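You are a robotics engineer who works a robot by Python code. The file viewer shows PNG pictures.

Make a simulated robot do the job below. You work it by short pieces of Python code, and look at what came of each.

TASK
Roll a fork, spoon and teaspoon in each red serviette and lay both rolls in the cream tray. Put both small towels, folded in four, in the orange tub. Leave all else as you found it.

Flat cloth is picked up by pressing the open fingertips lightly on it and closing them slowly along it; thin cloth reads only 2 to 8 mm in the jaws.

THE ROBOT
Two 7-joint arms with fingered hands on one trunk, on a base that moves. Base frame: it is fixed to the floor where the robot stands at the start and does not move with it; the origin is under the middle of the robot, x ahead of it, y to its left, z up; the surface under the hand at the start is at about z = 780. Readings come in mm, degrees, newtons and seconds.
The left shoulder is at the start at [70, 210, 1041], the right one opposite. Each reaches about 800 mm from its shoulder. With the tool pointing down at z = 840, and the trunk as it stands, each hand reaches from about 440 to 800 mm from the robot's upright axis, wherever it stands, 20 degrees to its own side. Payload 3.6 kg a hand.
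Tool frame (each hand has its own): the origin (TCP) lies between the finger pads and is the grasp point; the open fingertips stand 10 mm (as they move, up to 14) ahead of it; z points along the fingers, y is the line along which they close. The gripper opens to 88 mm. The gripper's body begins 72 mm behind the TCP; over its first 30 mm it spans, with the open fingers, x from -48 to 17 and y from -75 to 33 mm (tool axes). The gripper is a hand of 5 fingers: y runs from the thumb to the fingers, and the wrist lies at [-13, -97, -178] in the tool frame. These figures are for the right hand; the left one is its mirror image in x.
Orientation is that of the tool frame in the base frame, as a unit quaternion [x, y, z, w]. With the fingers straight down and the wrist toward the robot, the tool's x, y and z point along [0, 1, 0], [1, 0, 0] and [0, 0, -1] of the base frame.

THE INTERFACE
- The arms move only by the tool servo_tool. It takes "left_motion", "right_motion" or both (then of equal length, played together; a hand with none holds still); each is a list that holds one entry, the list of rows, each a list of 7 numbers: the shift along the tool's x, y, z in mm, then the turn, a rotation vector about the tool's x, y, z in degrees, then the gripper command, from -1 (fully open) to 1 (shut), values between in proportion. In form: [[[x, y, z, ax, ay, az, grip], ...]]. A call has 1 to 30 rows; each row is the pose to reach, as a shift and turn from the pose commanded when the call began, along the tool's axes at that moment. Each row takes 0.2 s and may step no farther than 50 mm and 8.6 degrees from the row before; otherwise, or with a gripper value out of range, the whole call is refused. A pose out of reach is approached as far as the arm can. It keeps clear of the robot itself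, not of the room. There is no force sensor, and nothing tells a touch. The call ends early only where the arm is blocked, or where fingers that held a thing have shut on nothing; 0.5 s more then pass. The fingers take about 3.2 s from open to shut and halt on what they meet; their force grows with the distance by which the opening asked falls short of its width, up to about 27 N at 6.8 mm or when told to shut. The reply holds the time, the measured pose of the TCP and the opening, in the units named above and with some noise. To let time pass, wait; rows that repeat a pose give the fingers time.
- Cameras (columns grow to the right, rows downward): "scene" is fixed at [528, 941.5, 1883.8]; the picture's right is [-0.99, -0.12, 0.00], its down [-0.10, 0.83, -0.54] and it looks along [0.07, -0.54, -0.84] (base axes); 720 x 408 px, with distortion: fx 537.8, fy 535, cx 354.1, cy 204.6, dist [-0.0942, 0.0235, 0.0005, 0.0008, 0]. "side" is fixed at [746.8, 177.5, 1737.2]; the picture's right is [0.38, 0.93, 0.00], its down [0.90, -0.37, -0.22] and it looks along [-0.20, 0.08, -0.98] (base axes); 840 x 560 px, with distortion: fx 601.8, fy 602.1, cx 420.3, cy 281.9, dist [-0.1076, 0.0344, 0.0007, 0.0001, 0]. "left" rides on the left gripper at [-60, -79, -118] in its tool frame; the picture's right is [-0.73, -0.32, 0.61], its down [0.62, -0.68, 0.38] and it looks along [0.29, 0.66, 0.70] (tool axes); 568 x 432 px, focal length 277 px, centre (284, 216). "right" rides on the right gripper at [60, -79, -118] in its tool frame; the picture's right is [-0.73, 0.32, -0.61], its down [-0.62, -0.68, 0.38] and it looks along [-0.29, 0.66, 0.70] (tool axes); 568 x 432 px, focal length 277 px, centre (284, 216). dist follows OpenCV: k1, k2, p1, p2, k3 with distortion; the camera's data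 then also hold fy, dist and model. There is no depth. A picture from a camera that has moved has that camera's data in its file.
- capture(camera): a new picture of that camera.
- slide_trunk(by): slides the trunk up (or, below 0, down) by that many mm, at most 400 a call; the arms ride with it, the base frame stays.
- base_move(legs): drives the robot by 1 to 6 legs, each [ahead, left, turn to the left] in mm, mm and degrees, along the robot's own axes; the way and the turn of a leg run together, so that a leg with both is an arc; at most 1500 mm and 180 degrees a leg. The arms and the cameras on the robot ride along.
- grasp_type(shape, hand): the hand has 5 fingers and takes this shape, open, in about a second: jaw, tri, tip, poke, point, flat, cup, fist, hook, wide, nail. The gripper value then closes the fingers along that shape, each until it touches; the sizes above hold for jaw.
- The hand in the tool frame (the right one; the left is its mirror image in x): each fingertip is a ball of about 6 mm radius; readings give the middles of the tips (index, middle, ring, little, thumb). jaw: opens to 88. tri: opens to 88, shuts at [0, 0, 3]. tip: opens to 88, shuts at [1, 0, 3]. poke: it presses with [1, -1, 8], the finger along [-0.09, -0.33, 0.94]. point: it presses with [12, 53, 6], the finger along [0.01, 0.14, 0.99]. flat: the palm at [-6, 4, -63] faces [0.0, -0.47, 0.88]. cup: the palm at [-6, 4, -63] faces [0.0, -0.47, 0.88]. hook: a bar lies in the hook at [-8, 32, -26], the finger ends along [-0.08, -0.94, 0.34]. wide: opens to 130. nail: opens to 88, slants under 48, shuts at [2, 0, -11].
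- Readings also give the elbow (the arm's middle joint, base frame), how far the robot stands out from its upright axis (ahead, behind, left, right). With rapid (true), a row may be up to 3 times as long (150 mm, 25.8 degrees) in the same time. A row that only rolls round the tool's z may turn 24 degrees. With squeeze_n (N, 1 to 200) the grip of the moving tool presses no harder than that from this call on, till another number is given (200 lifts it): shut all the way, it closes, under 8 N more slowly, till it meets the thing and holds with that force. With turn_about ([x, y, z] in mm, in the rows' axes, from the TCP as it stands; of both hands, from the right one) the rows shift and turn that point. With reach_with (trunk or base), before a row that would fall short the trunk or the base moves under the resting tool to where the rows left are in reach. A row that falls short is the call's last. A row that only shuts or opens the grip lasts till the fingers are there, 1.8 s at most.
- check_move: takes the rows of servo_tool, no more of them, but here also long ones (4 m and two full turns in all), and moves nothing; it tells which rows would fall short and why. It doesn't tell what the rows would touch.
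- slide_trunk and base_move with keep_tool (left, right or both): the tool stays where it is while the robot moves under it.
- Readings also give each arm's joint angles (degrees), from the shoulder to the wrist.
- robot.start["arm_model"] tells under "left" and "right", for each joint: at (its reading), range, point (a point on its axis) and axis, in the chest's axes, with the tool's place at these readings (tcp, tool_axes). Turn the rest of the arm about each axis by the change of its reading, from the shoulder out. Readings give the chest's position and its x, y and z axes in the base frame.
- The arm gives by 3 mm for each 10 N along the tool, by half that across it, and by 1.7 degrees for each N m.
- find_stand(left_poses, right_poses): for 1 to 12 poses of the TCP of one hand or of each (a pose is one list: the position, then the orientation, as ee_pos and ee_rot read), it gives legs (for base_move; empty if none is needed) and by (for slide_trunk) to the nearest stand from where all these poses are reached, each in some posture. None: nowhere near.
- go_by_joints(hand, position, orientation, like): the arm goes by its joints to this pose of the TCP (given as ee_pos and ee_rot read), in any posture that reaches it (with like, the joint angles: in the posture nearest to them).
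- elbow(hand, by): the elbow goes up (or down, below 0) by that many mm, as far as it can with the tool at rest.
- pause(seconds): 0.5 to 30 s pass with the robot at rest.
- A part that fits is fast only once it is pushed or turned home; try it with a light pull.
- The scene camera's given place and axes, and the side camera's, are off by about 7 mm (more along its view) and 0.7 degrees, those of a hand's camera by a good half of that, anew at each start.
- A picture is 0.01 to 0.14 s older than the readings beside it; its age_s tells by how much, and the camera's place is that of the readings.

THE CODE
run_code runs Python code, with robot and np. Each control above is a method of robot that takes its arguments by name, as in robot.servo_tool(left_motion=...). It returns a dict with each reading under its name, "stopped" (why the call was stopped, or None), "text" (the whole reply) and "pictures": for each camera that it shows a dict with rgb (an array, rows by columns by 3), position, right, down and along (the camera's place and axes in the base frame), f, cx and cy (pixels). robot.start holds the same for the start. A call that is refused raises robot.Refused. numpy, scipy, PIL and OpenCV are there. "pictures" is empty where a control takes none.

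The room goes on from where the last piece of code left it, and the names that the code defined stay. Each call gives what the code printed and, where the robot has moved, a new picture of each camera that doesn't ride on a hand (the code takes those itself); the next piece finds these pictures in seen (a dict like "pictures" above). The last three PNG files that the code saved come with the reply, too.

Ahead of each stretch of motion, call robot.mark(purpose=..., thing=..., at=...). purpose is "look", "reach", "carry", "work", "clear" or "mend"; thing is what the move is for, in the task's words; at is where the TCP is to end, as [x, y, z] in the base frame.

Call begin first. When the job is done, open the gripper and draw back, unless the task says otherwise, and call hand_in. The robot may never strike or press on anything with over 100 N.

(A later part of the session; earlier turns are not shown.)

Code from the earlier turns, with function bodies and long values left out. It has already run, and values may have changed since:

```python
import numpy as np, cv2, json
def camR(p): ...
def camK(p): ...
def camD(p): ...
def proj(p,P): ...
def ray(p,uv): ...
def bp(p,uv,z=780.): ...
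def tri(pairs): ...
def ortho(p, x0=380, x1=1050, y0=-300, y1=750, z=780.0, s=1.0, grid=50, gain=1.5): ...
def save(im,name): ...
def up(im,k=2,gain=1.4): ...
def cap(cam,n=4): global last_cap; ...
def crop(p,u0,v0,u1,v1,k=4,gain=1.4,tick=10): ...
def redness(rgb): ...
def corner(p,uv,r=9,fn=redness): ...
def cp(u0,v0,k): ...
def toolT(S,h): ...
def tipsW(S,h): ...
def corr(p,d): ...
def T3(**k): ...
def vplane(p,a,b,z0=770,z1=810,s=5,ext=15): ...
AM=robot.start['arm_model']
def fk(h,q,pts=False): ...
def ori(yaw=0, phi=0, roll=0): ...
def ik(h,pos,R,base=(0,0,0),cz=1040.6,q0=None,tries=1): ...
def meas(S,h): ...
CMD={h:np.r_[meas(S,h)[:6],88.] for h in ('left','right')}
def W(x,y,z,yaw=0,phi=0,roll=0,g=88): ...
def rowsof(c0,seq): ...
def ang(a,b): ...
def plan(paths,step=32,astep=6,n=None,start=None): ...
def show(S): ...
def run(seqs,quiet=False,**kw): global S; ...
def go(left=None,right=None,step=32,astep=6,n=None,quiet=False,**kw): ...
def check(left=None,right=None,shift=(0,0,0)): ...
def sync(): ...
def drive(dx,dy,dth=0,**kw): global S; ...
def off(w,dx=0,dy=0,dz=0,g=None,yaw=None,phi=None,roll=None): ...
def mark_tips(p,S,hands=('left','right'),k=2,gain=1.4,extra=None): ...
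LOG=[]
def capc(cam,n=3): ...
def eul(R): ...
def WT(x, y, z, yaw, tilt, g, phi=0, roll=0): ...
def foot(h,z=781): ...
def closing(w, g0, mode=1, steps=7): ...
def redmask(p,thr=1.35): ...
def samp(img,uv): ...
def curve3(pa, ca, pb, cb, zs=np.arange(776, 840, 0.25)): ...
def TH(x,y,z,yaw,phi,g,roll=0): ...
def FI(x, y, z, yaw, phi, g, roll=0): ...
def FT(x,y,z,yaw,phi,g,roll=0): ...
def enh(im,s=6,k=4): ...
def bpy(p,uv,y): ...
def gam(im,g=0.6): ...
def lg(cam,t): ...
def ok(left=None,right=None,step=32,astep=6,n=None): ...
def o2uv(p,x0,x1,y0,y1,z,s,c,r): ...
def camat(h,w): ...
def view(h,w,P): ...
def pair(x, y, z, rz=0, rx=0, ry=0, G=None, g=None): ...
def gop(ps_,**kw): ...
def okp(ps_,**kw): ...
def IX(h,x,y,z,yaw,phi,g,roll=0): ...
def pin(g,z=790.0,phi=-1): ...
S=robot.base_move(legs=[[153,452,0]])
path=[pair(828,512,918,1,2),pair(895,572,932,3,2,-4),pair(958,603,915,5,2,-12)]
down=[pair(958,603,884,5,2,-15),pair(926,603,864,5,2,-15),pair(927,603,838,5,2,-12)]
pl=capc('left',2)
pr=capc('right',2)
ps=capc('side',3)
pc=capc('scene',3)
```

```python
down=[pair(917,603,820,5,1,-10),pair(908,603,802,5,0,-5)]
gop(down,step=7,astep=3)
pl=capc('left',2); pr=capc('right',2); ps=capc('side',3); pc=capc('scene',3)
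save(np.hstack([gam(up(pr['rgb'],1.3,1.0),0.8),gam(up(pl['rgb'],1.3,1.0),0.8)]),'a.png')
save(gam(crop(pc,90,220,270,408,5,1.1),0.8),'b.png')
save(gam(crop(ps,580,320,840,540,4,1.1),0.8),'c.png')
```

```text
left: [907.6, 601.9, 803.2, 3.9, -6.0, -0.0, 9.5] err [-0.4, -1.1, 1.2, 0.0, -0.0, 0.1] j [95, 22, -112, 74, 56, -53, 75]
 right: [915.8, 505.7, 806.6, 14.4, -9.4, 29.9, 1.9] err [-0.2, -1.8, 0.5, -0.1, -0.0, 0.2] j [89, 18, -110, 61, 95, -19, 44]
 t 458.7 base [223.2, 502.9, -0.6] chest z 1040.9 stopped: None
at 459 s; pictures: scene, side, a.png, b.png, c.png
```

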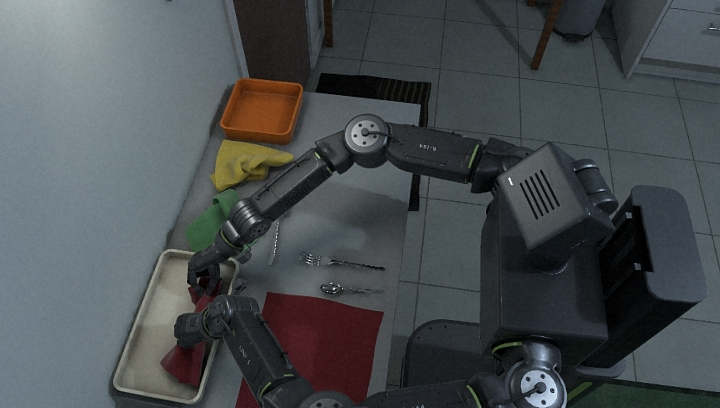

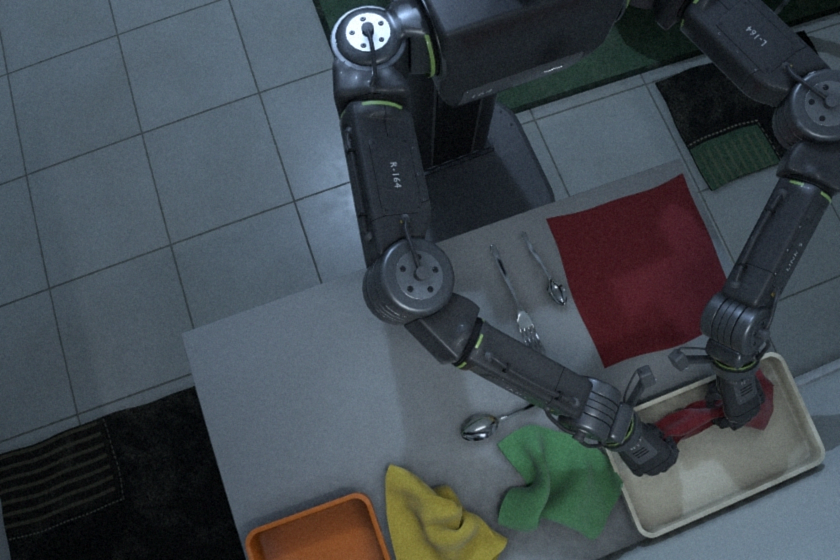

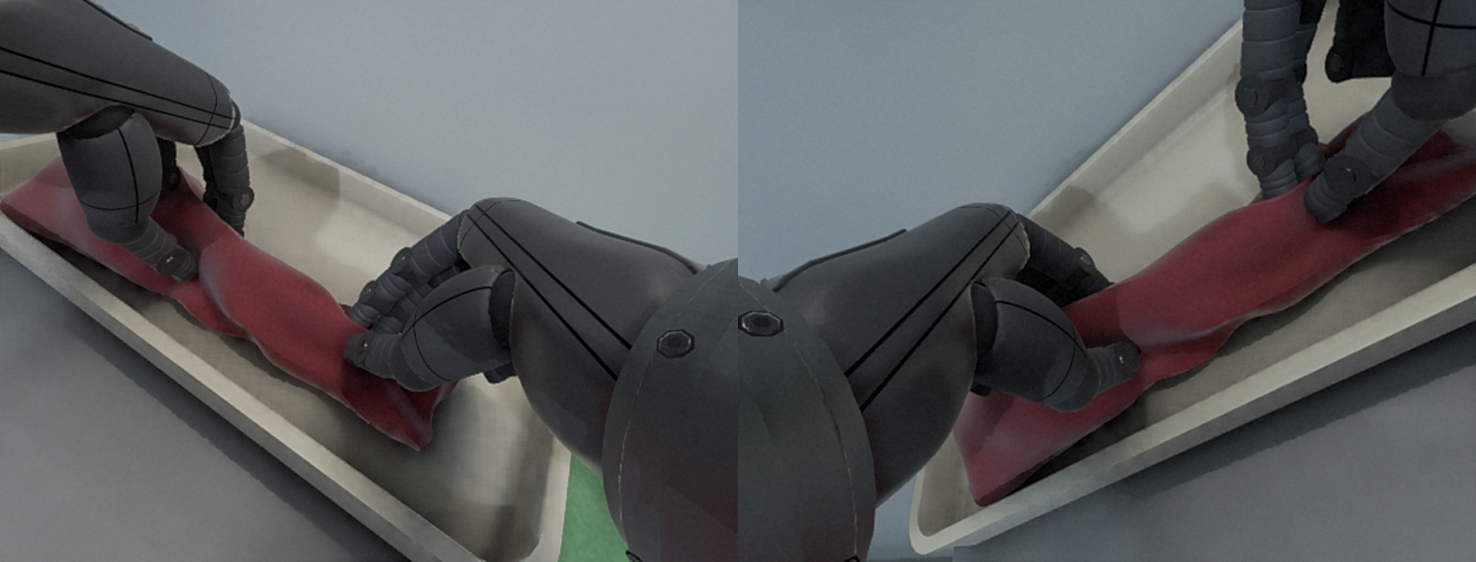

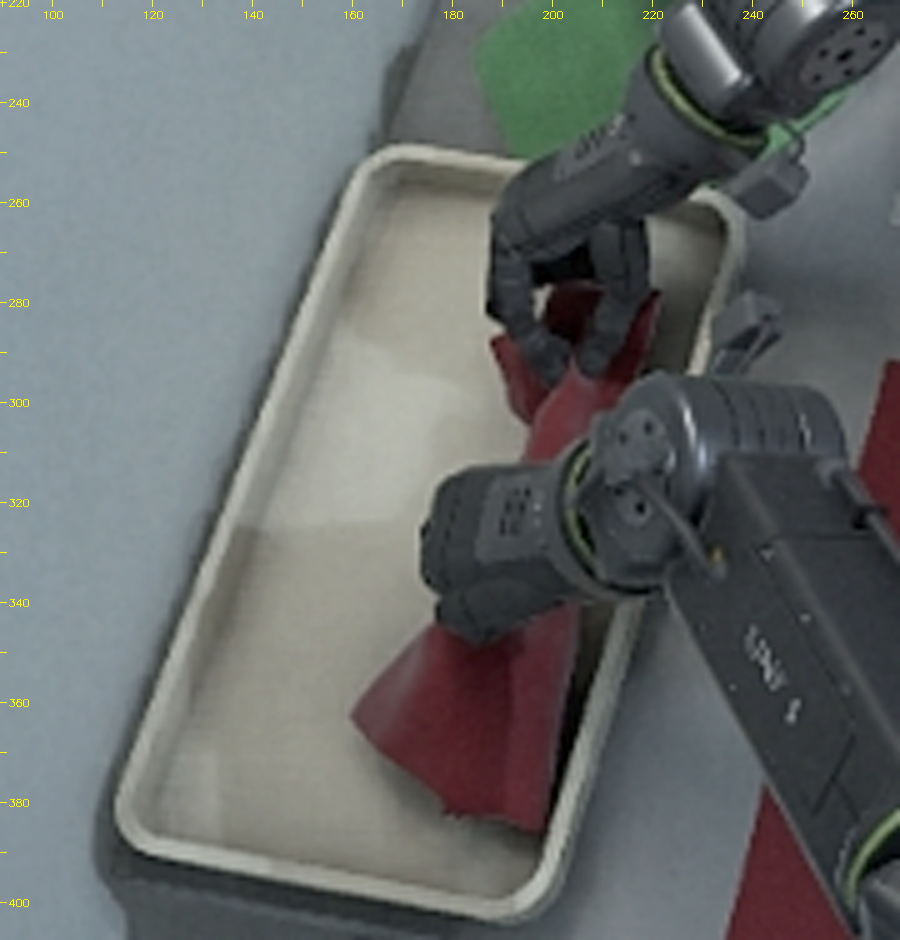

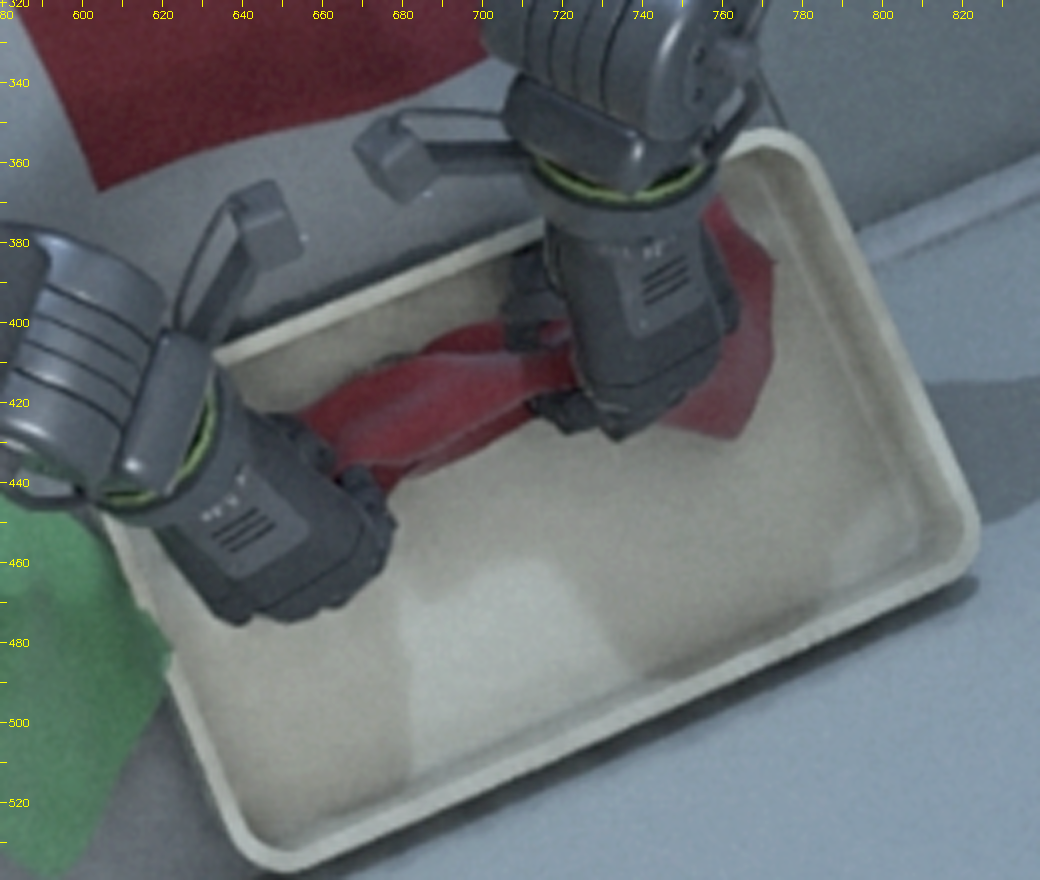

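```python
robot.mark(purpose="clear",thing="red serviette roll 1",at=[830,640,900])
L=CMD['left'].copy(); R_=CMD['right'].copy()
run({'left':np.array([off(L,dz=-2,g=14),off(L,dz=-3,dx=2,g=22),off(L,dz=-2,dx=4,g=30),off(L,dz=4,dx=5,g=36),off(L,dz=22,dx=5,g=40)]),
     'right':np.array([off(R_,g=8),off(R_,dz=1,g=16),off(R_,dz=4,dy=-2,g=24),off(R_,dz=12,dy=-6,g=28),off(R_,dz=30,dy=-14,g=30)])},quiet=True,squeeze_n=7)
lp=[off(L,dz=55,dx=-8,dy=4,g=40),W(800,640,890,0,-5,0,32)]
rp=[off(R_,dz=62,dx=-12,dy=-35,g=30,roll=22),W(800,400,895,10,-5,5,30)]
if ok(left=lp,right=rp):
    go(left=lp,right=rp,step=32)
    pl=capc('left',2); pr=capc('right',2); ps=capc('side',4); pc=capc('scene',4)
    save(np.hstack([gam(up(pr['rgb'],1.3,1.0),0.8),gam(up(pl['rgb'],1.3,1.0),0.8)]),'a.png')
    save(np.hstack([ortho(ps,840,1070,400,760,792,2.2,50,1.4),ortho(pc,840,1070,400,760,792,2.2,50,1.3)]),'b.png')
```

```text
left: [800.3, 639.4, 890.7, 0.1, -5.1, -0.2, 30.4] err [0.3, -0.6, 0.7, 0.1, -0.1, -0.2] j [110, 42, -112, 108, 60, -63, 78]
 right: [799.1, 398.3, 894.7, 9.7, -5.2, 5.1, 29.8] err [-0.9, -1.7, -0.3, -0.3, -0.2, 0.1] j [120, 36, -125, 106, 68, -43, 76]
 t 462.3 base [223.2, 502.9, -0.6] chest z 1041.4 stopped: None
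at 462 s; pictures: scene, side, a.png, b.png
```

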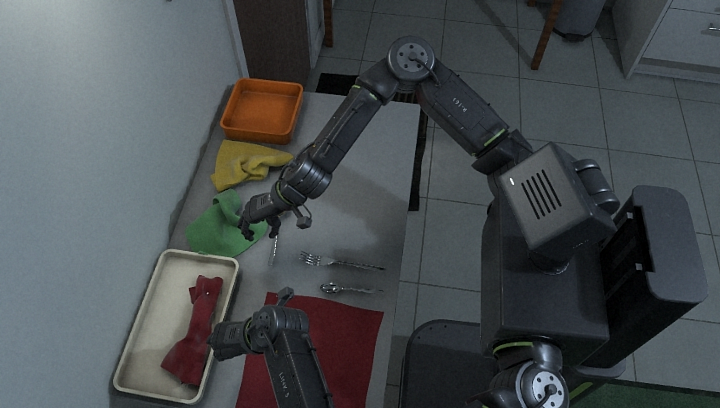

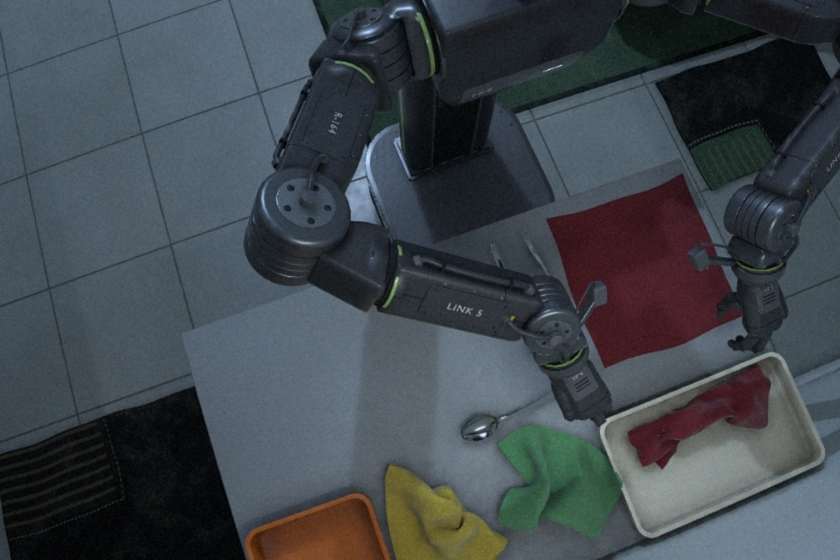

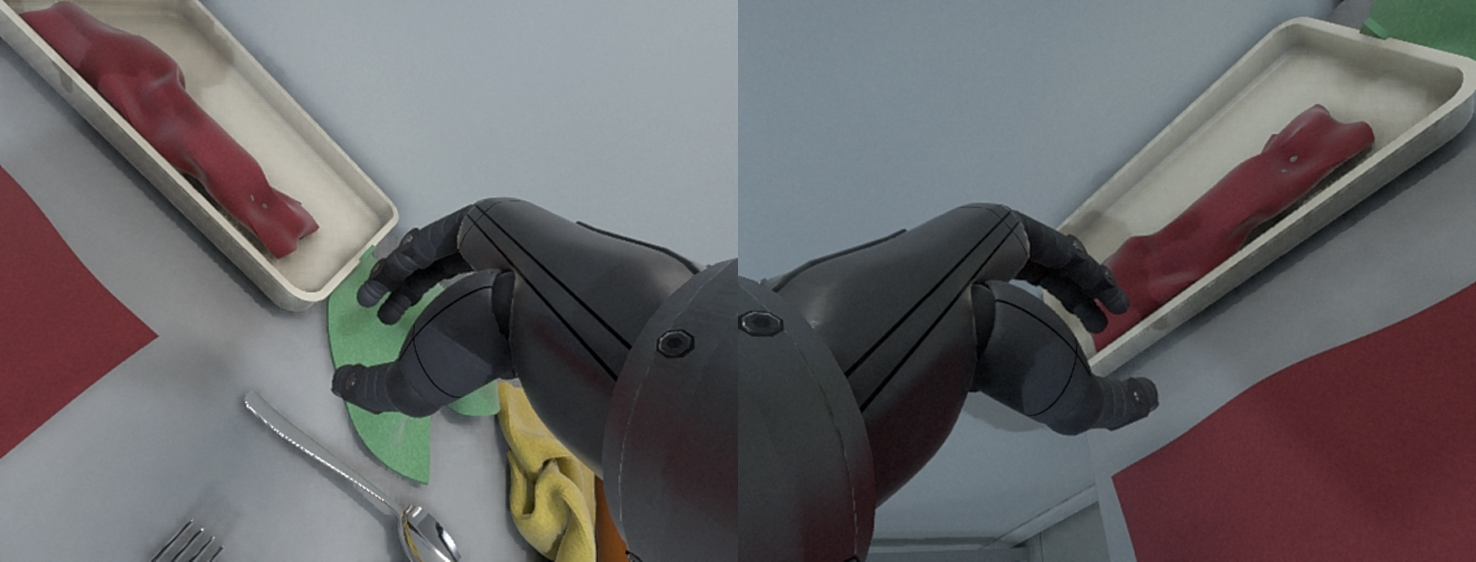

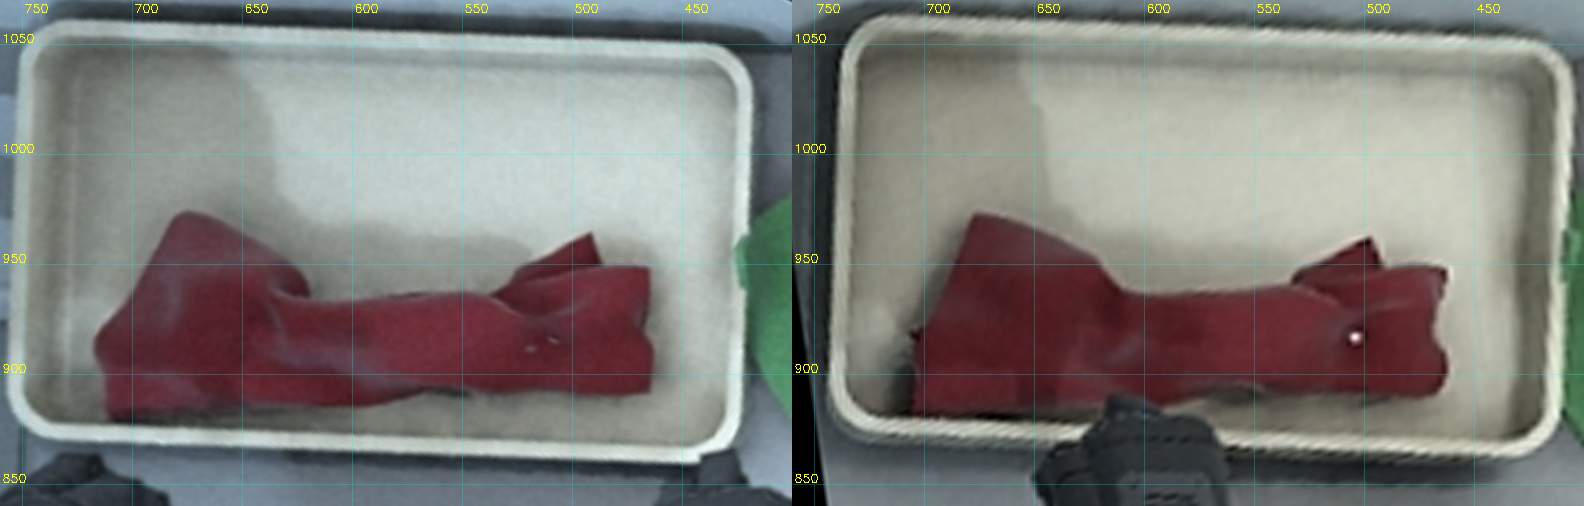

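```python
poses={'left':[W(795,299,790,1,-2,0),W(622,602,795,0,-2,0),W(613,455,790,93,-2,0),W(613,455,820,93,-2,-36),W(622,590,825,-4,-2,-36),W(622,590,813,-4,-2,-13)],
       'right':[W(666,390,774,88,0,0),W(666,390,815,88,0,14),W(615,588,795,0,0,14)]}
q0s={'left':[104,16,-118,99,59,-55,85],'right':[87,53,-105,110,60,-32,40]}
import itertools,time
t0=time.time(); res=[]
for b in [(150,250,30),(200,200,45),(150,200,45),(100,250,45),(200,100,45),(200,100,60),(150,300,45),(100,150,30),(150,100,30),(220,250,60),(100,350,30)]:
    row=[]
    for h in poses:
        for w in poses[h]:
            q,e=ik(h,w[:3],ori(*w[3:6]),b,1041,q0s[h]); row.append(float(e))
    print(b,row)
print(time.time()-t0)
```

```text
(150, 250, 30) [37.7, 0.0, 11.7, 63.9, 0.0, 0.0, 0.0, 0.0, 0.0]
(200, 200, 45) [56.7, 0.0, 23.2, 47.1, 0.0, 0.0, 0.0, 0.0, 0.0]
(150, 200, 45) [94.9, 0.0, 45.0, 21.5, 0.0, 0.0, 0.0, 0.0, 0.0]
(100, 250, 45) [155.0, 0.0, 90.4, 32.2, 0.0, 0.0, 0.0, 0.0, 0.0]
(200, 100, 45) [21.7, 0.0, 0.0, 12.3, 0.0, 0.0, 0.0, 0.0, 0.0]
(200, 100, 60) [101.2, 0.0, 39.6, 0.0, 44.0, 6.9, 0.0, 0.0, 0.0]
(150, 300, 45) [142.1, 0.0, 91.5, 59.4, 0.0, 0.0, 0.0, 0.0, 0.0]
(100, 150, 30) [44.3, 0.0, 0.0, 15.8, 0.0, 0.0, 0.0, 0.0, 0.0]
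(150, 100, 30) [0.0, 0.0, 0.0, 21.7, 0.0, 0.0, 0.0, 0.0, 32.1]
(220, 250, 60) [142.9, 0.0, 91.3, 51.5, 0.0, 0.0, 0.0, 0.0, 0.0]
(100, 350, 30) [123.9, 0.0, 79.0, 60.1, 0.0, 0.0, 0.0, 0.0, 0.0]
6.5688347816467285
at 462 s; pictures: none, as the robot has not moved
```

```python
poses['left'][3]=W(615,462,822,78,-2,-36)
for b in [(200,100,38),(220,100,40),(220,130,36),(180,100,36),(220,80,42),(200,140,33),(240,120,40),(180,120,32)]:
    row=[]
    for h in poses:
        for w in poses[h]:
            q,e=ik(h,w[:3],ori(*w[3:6]),b,1041,q0s[h]); row.append(float(e))
    print(b,row)
b=(220,100,40)
for h in poses:
    for w in poses[h]: print(h,w[:6],ik(h,w[:3],ori(*w[3:6]),b,1041,q0s[h]))
print(AM['left']['range'])
```

```text
(200, 100, 38) [0.0, 0.0, 0.0, 0.0, 0.0, 0.0, 0.0, 0.0, 0.0]
(220, 100, 40) [0.0, 0.0, 0.0, 0.0, 0.0, 0.0, 0.0, 0.0, 0.0]
(220, 130, 36) [0.0, 0.0, 0.0, 3.9, 0.0, 0.0, 0.0, 0.0, 0.0]
(180, 100, 36) [0.0, 0.0, 0.0, 0.0, 0.0, 0.0, 0.0, 0.0, 2.1]
(220, 80, 42) [0.0, 0.0, 0.0, 0.0, 0.0, 0.0, 0.0, 0.0, 0.0]
(200, 140, 33) [0.0, 0.0, 0.0, 6.8, 0.0, 0.0, 0.0, 0.0, 0.0]
(240, 120, 40) [0.0, 0.0, 0.0, 0.0, 0.0, 0.0, 0.0, 0.0, 0.0]
(180, 120, 32) [0.0, 0.0, 0.0, 0.0, 0.0, 0.0, 0.0, 0.0, 4.3]
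left [795. 299. 790.   1.  -2.   0.] (array([ 80., -13., -91.,  54.,  60., -52.,  37.]), np.float64(0.0))
left [622. 602. 795.   0.  -2.   0.] (array([ 81.,  38., -89.,  80.,  82., -45.,   3.]), np.float64(0.0))
left [613. 455. 790.  93.  -2.   0.] (array([ 115.,   -8., -137.,   86.,   94.,  -74.,  139.]), np.float64(0.0))
left [615. 462. 822.  78.  -2. -36.] (array([ 100.,   24., -118.,  117.,   35.,  -76.,  161.]), np.float64(0.0))
left [622. 590. 825.  -4.  -2. -36.] (array([ 78.,  30., -81.,  50., 129., -64., -25.]), np.float64(0.0))
left [622. 590. 813.  -4.  -2. -13.] (array([  95.,   35., -112.,   72.,  126.,  -39.,  -20.]), np.float64(0.0))
right [666. 390. 774.  88.   0.   0.] (array([ 78.,  41., -91., 103.,  67., -49.,  20.]), np.float64(0.0))
right [666. 390. 815.  88.   0.  14.] (array([ 82.,  42., -89.,  97.,  92., -48.,   8.]), np.float64(0.0))
right [615. 588. 795.   0.   0.  14.] (array([  93.,  -16., -116.,   51.,   69.,  -73.,  121.]), np.float64(0.0))
[[-66.0, 170.0], [-23.0, 147.0], [-147.0, 147.0], [2.0, 144.0], [-164.0, 164.0], [-81.0, 81.0], [-172.0, 172.0]]
at 462 s; pictures: none, as the robot has not moved
```

```python
p0=[p for p in LOG if p['cam']=='side' and 405<p['t']<409][-1]; c0=[p for p in LOG if p['cam']=='scene' and 405<p['t']<409][-1]
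save(np.hstack([ortho(p0,500,840,220,520,786,2.6,20,1.6),ortho(pc,500,840,220,520,786,2.6,20,1.2)]),'a.png')
save(np.hstack([ortho(c0,500,840,220,520,786,2.6,20,1.2),ortho(p0,500,840,470,770,781,2.6,20,1.6)]),'b.png')
```

```text
at 462 s; pictures: a.png, b.png
```

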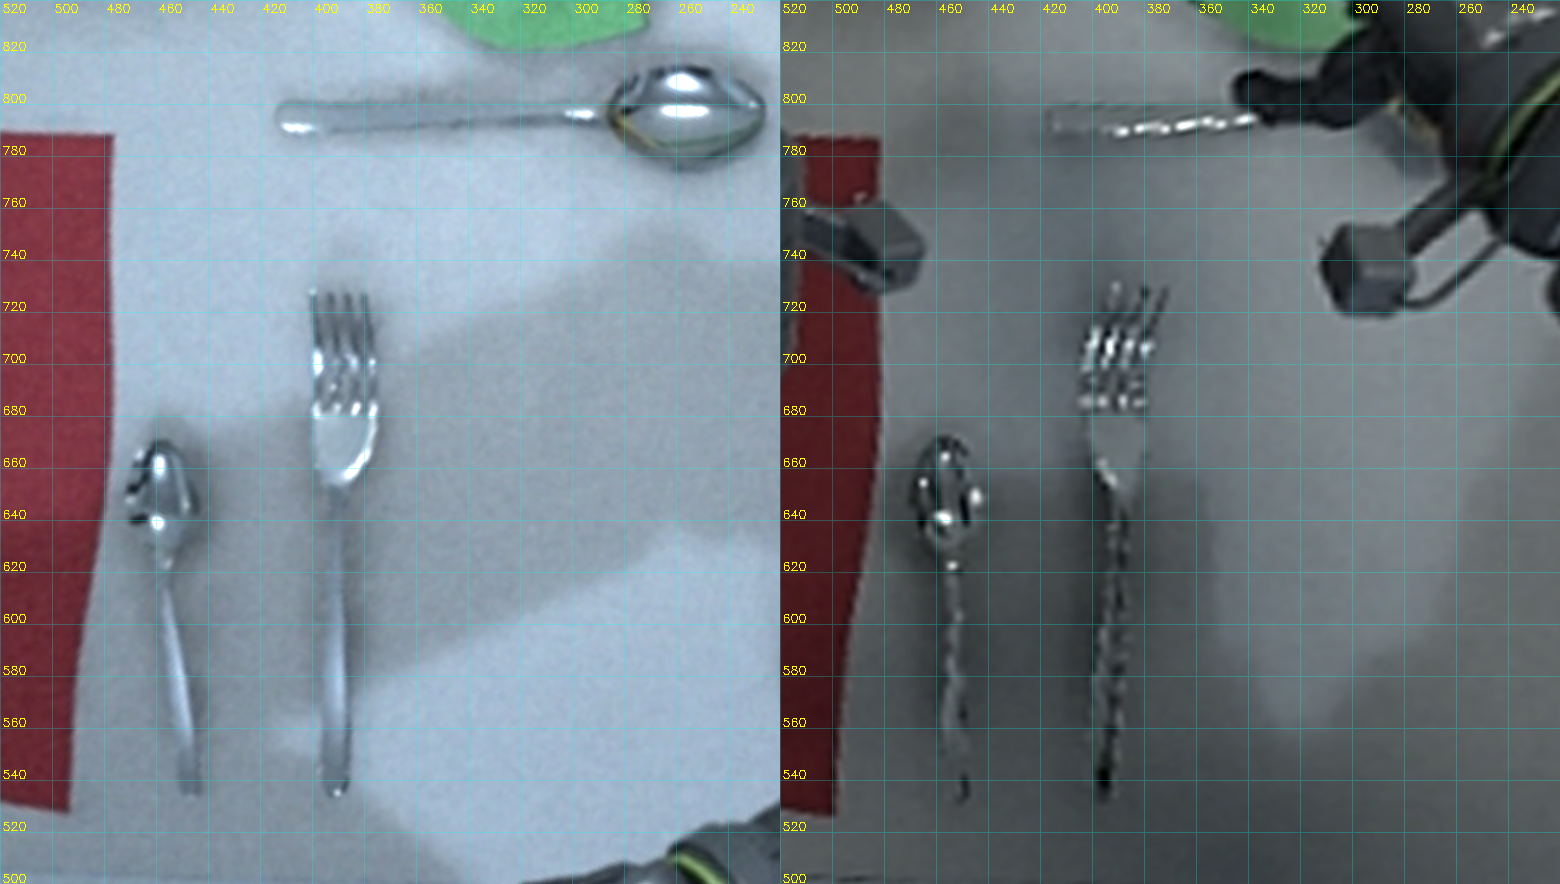

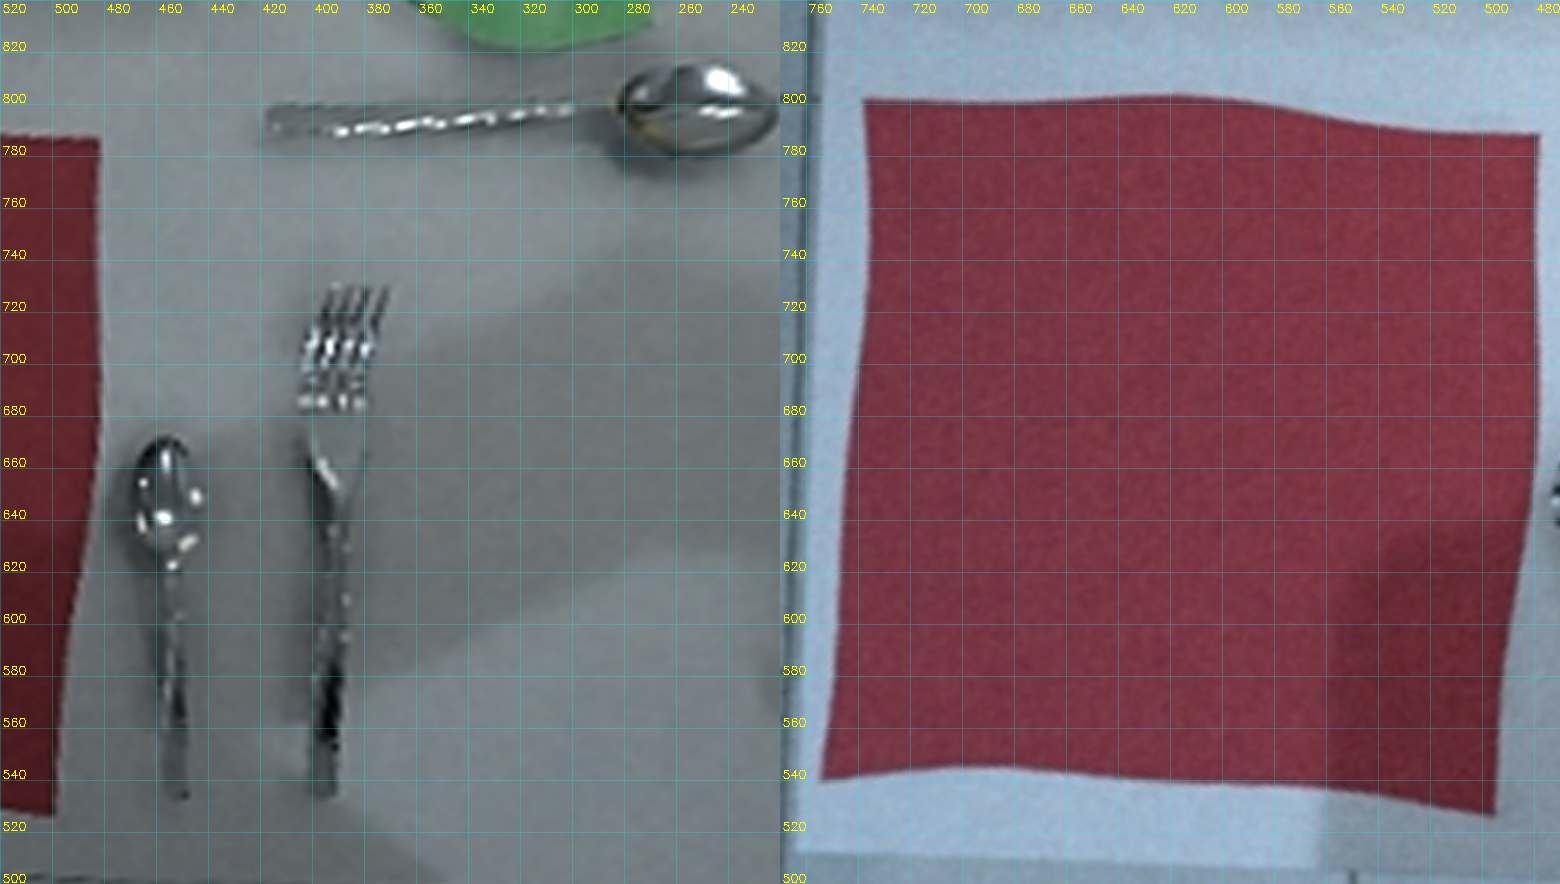

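```python
def leg_to(x,y,h):
    b=S['robot x, y, heading']; th=np.radians(h-b[2]); c,s=np.cos(np.radians(b[2])),np.sin(np.radians(b[2]))
    d=np.array([[c,s],[-s,c]])@np.array([x-b[0],y-b[1]])
    M=np.eye(2) if abs(th)<1e-3 else np.array([[np.sin(th),-(1-np.cos(th))],[1-np.cos(th),np.sin(th)]])/th
    a=np.linalg.solve(M,d); return [float(a[0]),float(a[1]),float(np.degrees(th))]
lg_=leg_to(212,102,39); print(lg_)
robot.mark(purpose="reach",thing="spoon (second set)",at=[796,301,790])
S=robot.base_move(legs=[lg_]); sync(); show(S)
```

```text
[-145.29433029925, -382.4847140300105, 39.6]
 left: [566.4, 580.4, 889.9, 40.7, -4.9, -0.3, 31.3] err [0.0, 0.0, 0.0, 0.0, 0.0, 0.0] j [110, 42, -112, 108, 60, -63, 78]
 right: [722.3, 397.0, 895.1, 50.4, -5.0, 5.1, 29.8] err [0.0, 0.0, 0.0, 0.0, 0.0, 0.0] j [120, 35, -125, 106, 68, -43, 75]
 t 464.9 base [214.1, 98.0, 40.2] chest z 1041.4 stopped: None
at 465 s; pictures: scene, side
```

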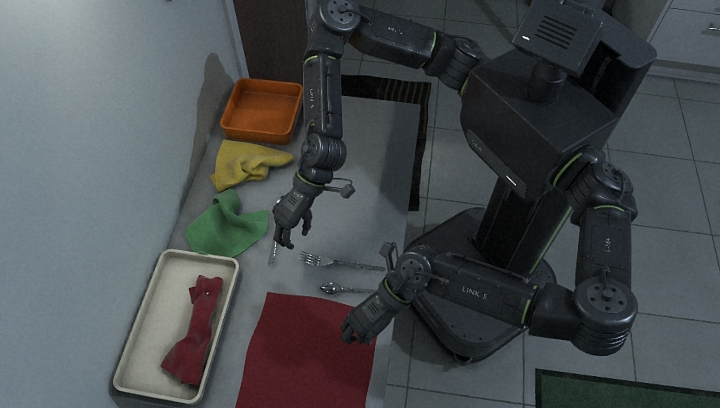

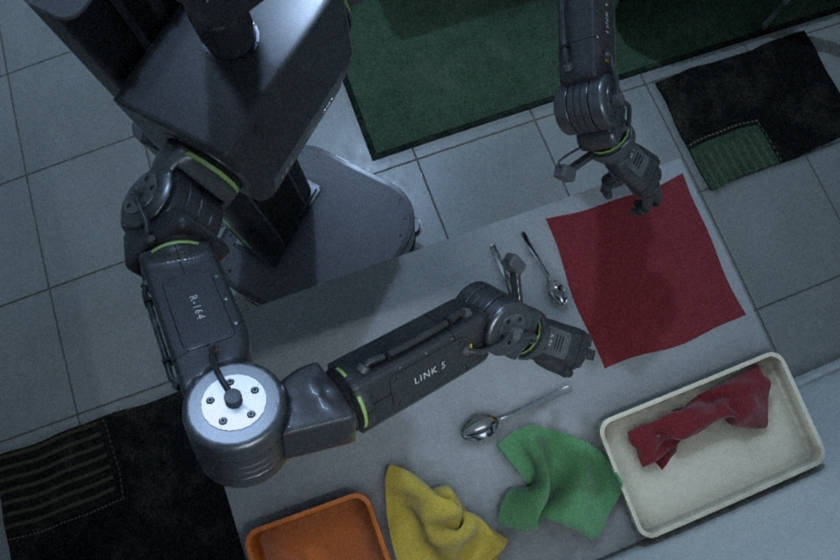

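```python
gr_=CMD['right'][6]
S=robot.grasp_type(shape='jaw',hand='left'); sync(); CMD['left'][6]=88; CMD['right'][6]=gr_
sp=W(796.0,301.0,789.6,0.5,-2,0,18)
lp=[W(690,470,890,20,-4,0,50),off(sp,dz=40,dx=-3,dy=4)]
rp=[W(810,230,925,55,-5,3,30),W(850,70,935,55,-5,0,30)]
if ok(left=lp+[sp],right=rp+[rp[-1]]):
    go(left=lp,right=rp,step=38,astep=7,squeeze_n=7)
    pl=capc('left',3); ps=capc('side',3)
    ex=[[796,226,792],[796,286,792],[796,301,792],[794.5,415.5,782]]
    save(gam(mark_tips(pl,S,k=2,gain=1.1,extra=ex),0.7),'a.png')
```

```text
left: [793.9, 304.1, 829.7, 0.3, -1.8, 0.2, 19.4] err [0.9, -0.9, 0.1, -0.2, 0.2, 0.2] j [88, -12, -94, 55, 68, -52, 36]
 right: [850.7, 69.7, 934.1, 55.2, -5.0, 0.2, 29.8] err [0.7, -0.3, -0.9, 0.2, 0.0, 0.2] j [133, 94, -119, 108, 92, -62, 0]
 t 468.7 base [214.0, 98.0, 40.2] chest z 1041.0 stopped: None
at 469 s; pictures: scene, side, a.png
```

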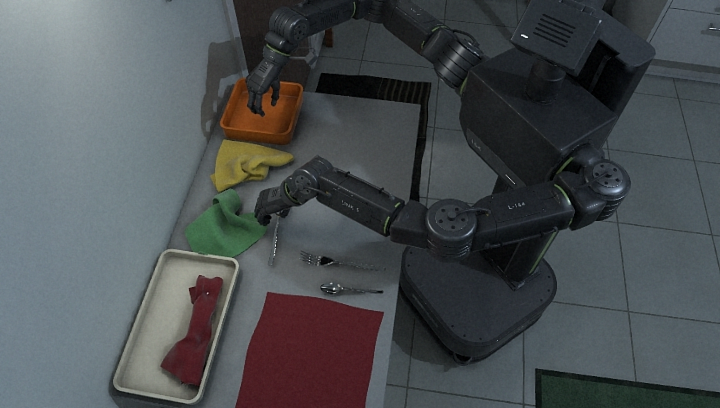

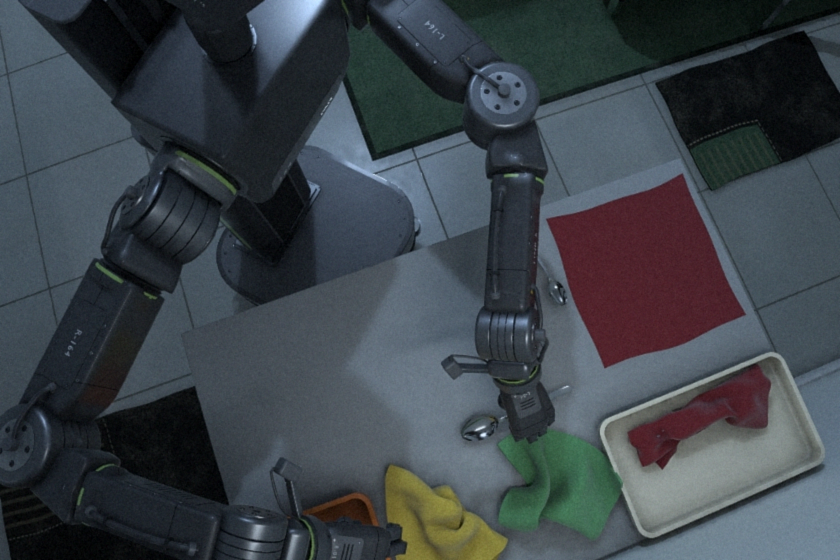

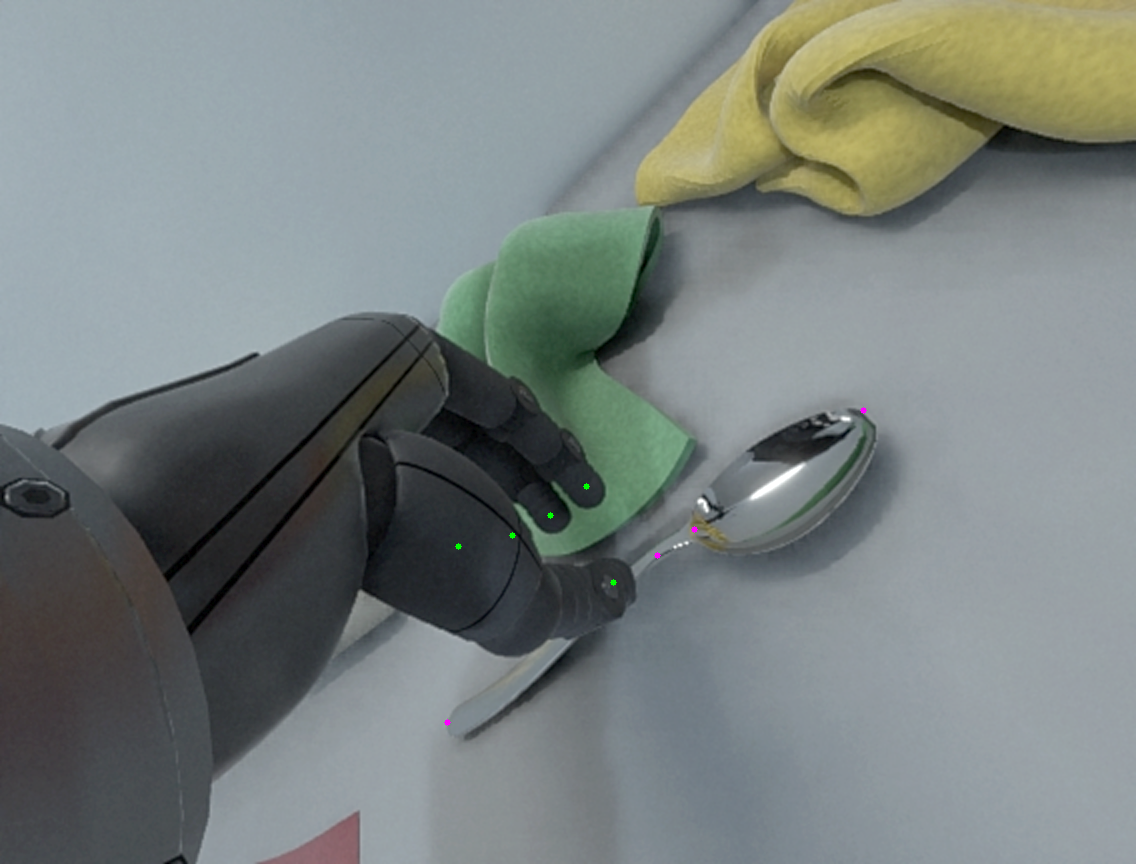

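```python
sp=W(795.3,301.5,789.6,0.5,-2,0,18)
go(left=[off(sp,dz=10),sp],step=[16,5],quiet=True,squeeze_n=7)
run({'left':np.array([off(sp,g=g) for g in (12,6,0,0,0,0,0,0,0,0)])},squeeze_n=7)
print(S['left_fingertips'])
robot.mark(purpose="carry",thing="spoon (second set)",at=[625.5,598,792.5])
go(left=[off(sp,dz=12,g=0),off(sp,dz=42,dx=-10,dy=6,g=0)],step=[4,10])
pl=capc('left',2); ps=capc('side',3); pc=capc('scene',3)
save(gam(mark_tips(pl,S,k=2,gain=1.1),0.7),'a.png'); print(S['left_fingertips'])
```

```text
left: [796.6, 301.4, 789.6, 0.5, -1.9, 0.1, 0.0] err [1.3, -0.1, 0.0, -0.0, 0.1, 0.1] j [82, -14, -92, 52, 62, -50, 35]
 right: [850.3, 69.3, 933.9, 55.2, -4.9, 0.2, 29.8] err [0.3, -0.7, -1.1, 0.2, 0.1, 0.2] j [133, 94, -119, 108, 92, -62, 0]
 t 473.0 base [214.0, 98.0, 40.2] chest z 1040.8 stopped: None
[[-5.3, 4.5, 3.8], [9.4, 3.1, 2.6], [23.8, 0.4, 1.0], [36.4, 1.8, -9.5], [-0.6, -3.6, 1.2]]
 left: [786.6, 306.9, 831.5, 0.5, -1.9, 0.1, 0.0] err [1.3, -0.6, -0.1, -0.0, 0.1, 0.1] j [85, -10, -90, 59, 63, -55, 36]
 right: [850.5, 69.2, 933.8, 55.1, -4.9, 0.2, 29.8] err [0.5, -0.8, -1.2, 0.1, 0.1, 0.2] j [133, 94, -119, 108, 92, -62, 0]
 t 475.1 base [214.0, 98.0, 40.2] chest z 1040.8 stopped: None
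[[-6.2, 3.7, 3.9], [9.4, 3.1, 2.6], [23.9, -1.0, 0.3], [34.9, -0.5, -10.0], [-0.6, -3.6, 1.2]]
at 475 s; pictures: scene, side, a.png
```

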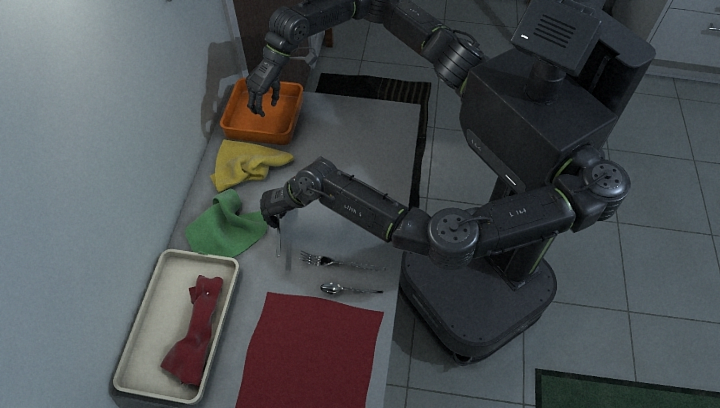

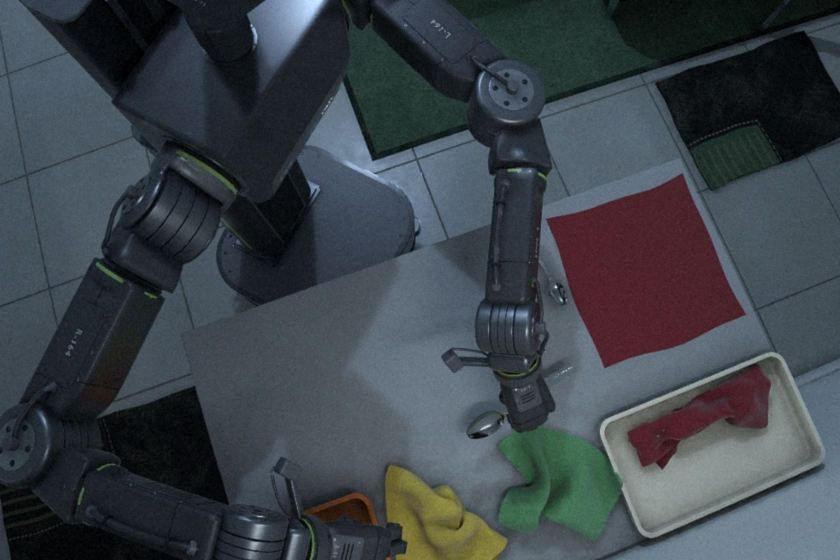

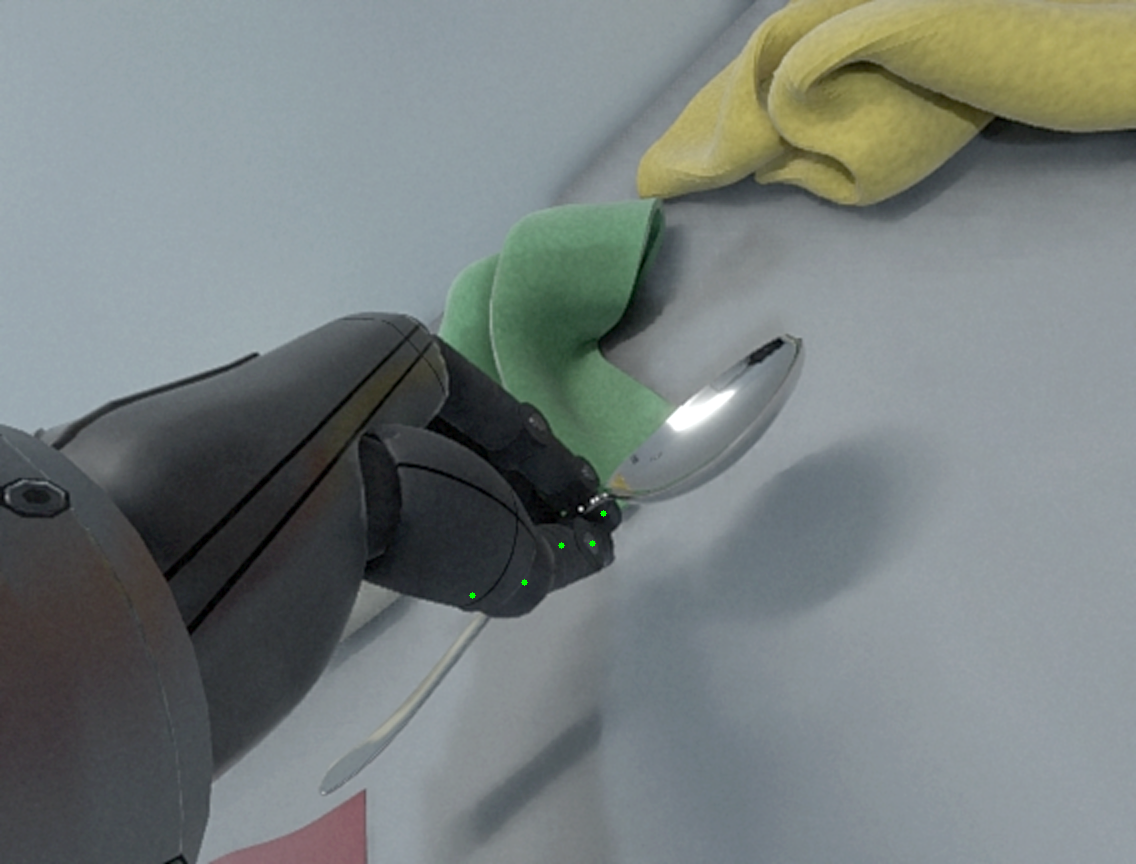

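```python
a=tri([(ps,(467,434.5)),(pl,(398,168))])[0]; b=tri([(ps,(573.5,366)),(pl,(163,396))])[0]; print(a,b)
hd=np.degrees(np.arctan2(a[1]-b[1],a[0]-b[0])); print('heading',hd)
yw=float(np.clip(0.5+(-92-hd),-10,8))
tgt=W(625.5,598,792.5,yw,-2,0,0)
p=[W(720,430,842,yw*0.5,-2,0,0),off(tgt,dz=22,dy=-8,dx=4),off(tgt,dz=5),tgt]
if ok(left=p):
    go(left=p,step=[16,16,8,3],astep=4)
    pl=capc('left',2); ps=capc('side',3)
    save(gam(mark_tips(pl,S,k=2,gain=1.1),0.7),'a.png')
```

```text
[796.8489415  231.90343551 829.12692022] [765.07292718 419.28273881 835.35902981]
heading -80.3752756341474
 left: [626.0, 597.5, 792.1, -10.0, -1.8, -0.0, 0.0] err [0.5, -0.5, -0.4, 0.0, 0.2, -0.0] j [77, 35, -82, 74, 89, -50, -15]
 right: [850.3, 69.4, 933.8, 55.1, -4.9, 0.2, 29.8] err [0.3, -0.6, -1.2, 0.1, 0.1, 0.2] j [133, 94, -119, 108, 92, -62, 0]
 t 480.6 base [214.0, 98.0, 40.2] chest z 1041.4 stopped: None
at 481 s; pictures: scene, side, a.png
```

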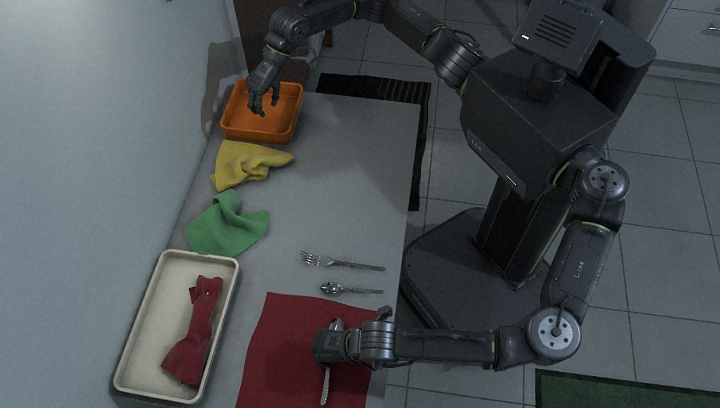

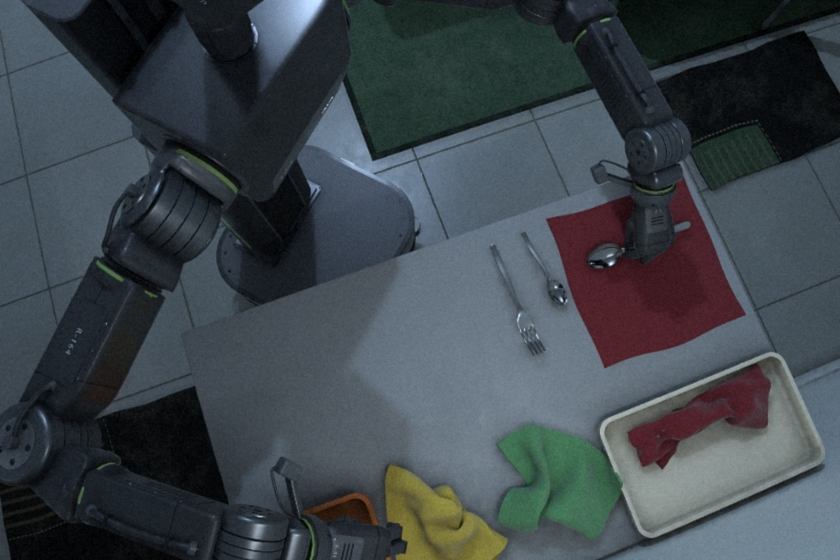

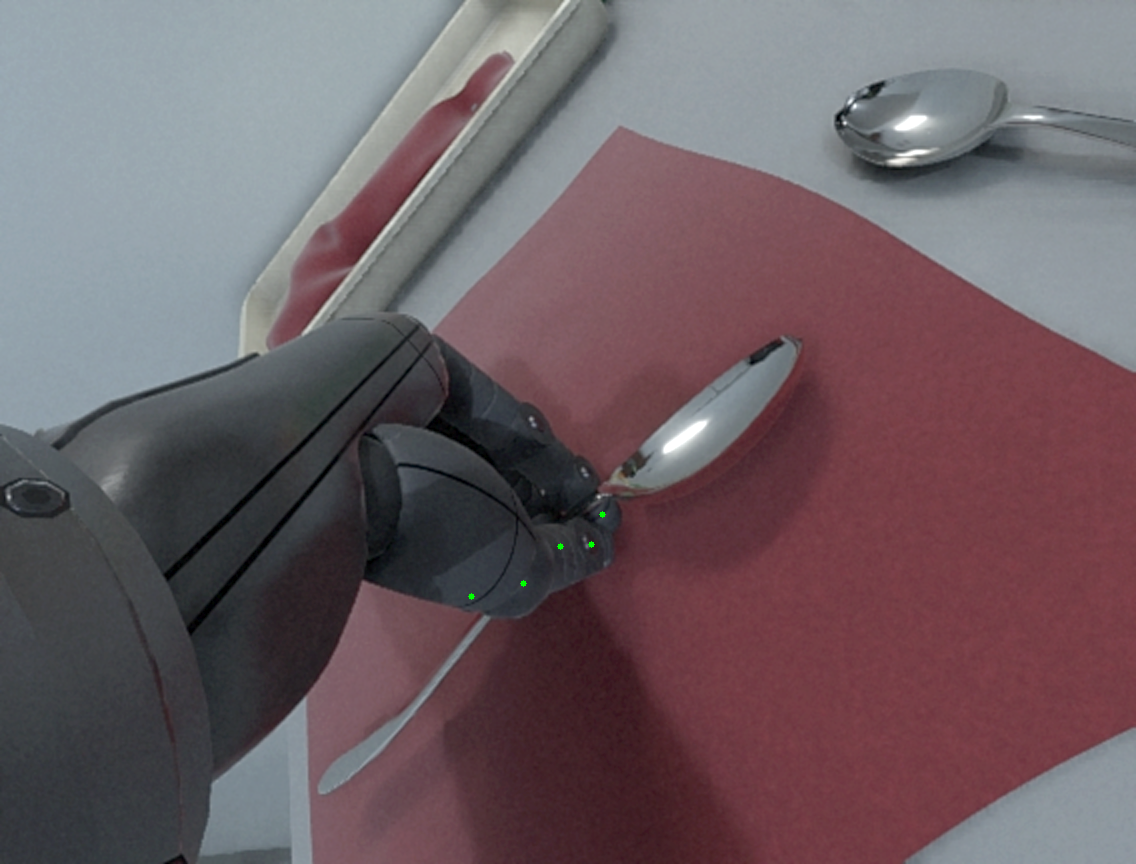

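```python
L=CMD['left'].copy()
run({'left':np.array([off(L,dz=-1,g=5),off(L,dz=-1,g=10),off(L,dz=-1,g=15),off(L,dz=-1,g=20),off(L,dz=0,g=24),off(L,dz=10,g=24)])},quiet=True,squeeze_n=7)
ts=W(613.8,454.2,789.6,93.7,-2,0,16)
robot.mark(purpose="reach",thing="teaspoon (second set)",at=ts[:3].tolist())
p=[off(L,dz=40,dy=-12,g=22,yaw=0),W(618,510,845,50,-2,0,18),off(ts,dz=36,dy=2)]
if ok(left=p+[ts],step=30,astep=7):
    go(left=p,step=30,astep=7,squeeze_n=7)
    pl=capc('left',3); ps=capc('side',3); pc=capc('scene',3)
    ex=[[533,448.7,782],[613.8,454.2,789],[671,457.5,790]]
    save(gam(mark_tips(pl,S,k=2,gain=1.1,extra=ex),0.7),'a.png')
    save(np.hstack([ortho(ps,500,820,440,770,788,2.3,20,1.6),ortho(pc,500,820,440,770,788,2.3,20,1.3)]),'b.png')
```

```text
left: [615.2, 455.4, 826.0, 93.6, -1.9, -0.1, 17.0] err [1.4, -0.8, 0.4, -0.1, 0.1, -0.1] j [115, -4, -130, 86, 92, -80, 136]
 right: [850.5, 69.1, 933.8, 55.1, -4.9, 0.2, 29.8] err [0.5, -0.9, -1.2, 0.1, 0.1, 0.2] j [133, 94, -119, 108, 92, -62, 0]
 t 486.8 base [214.0, 98.0, 40.2] chest z 1041.9 stopped: None
at 487 s; pictures: scene, side, a.png, b.png
```

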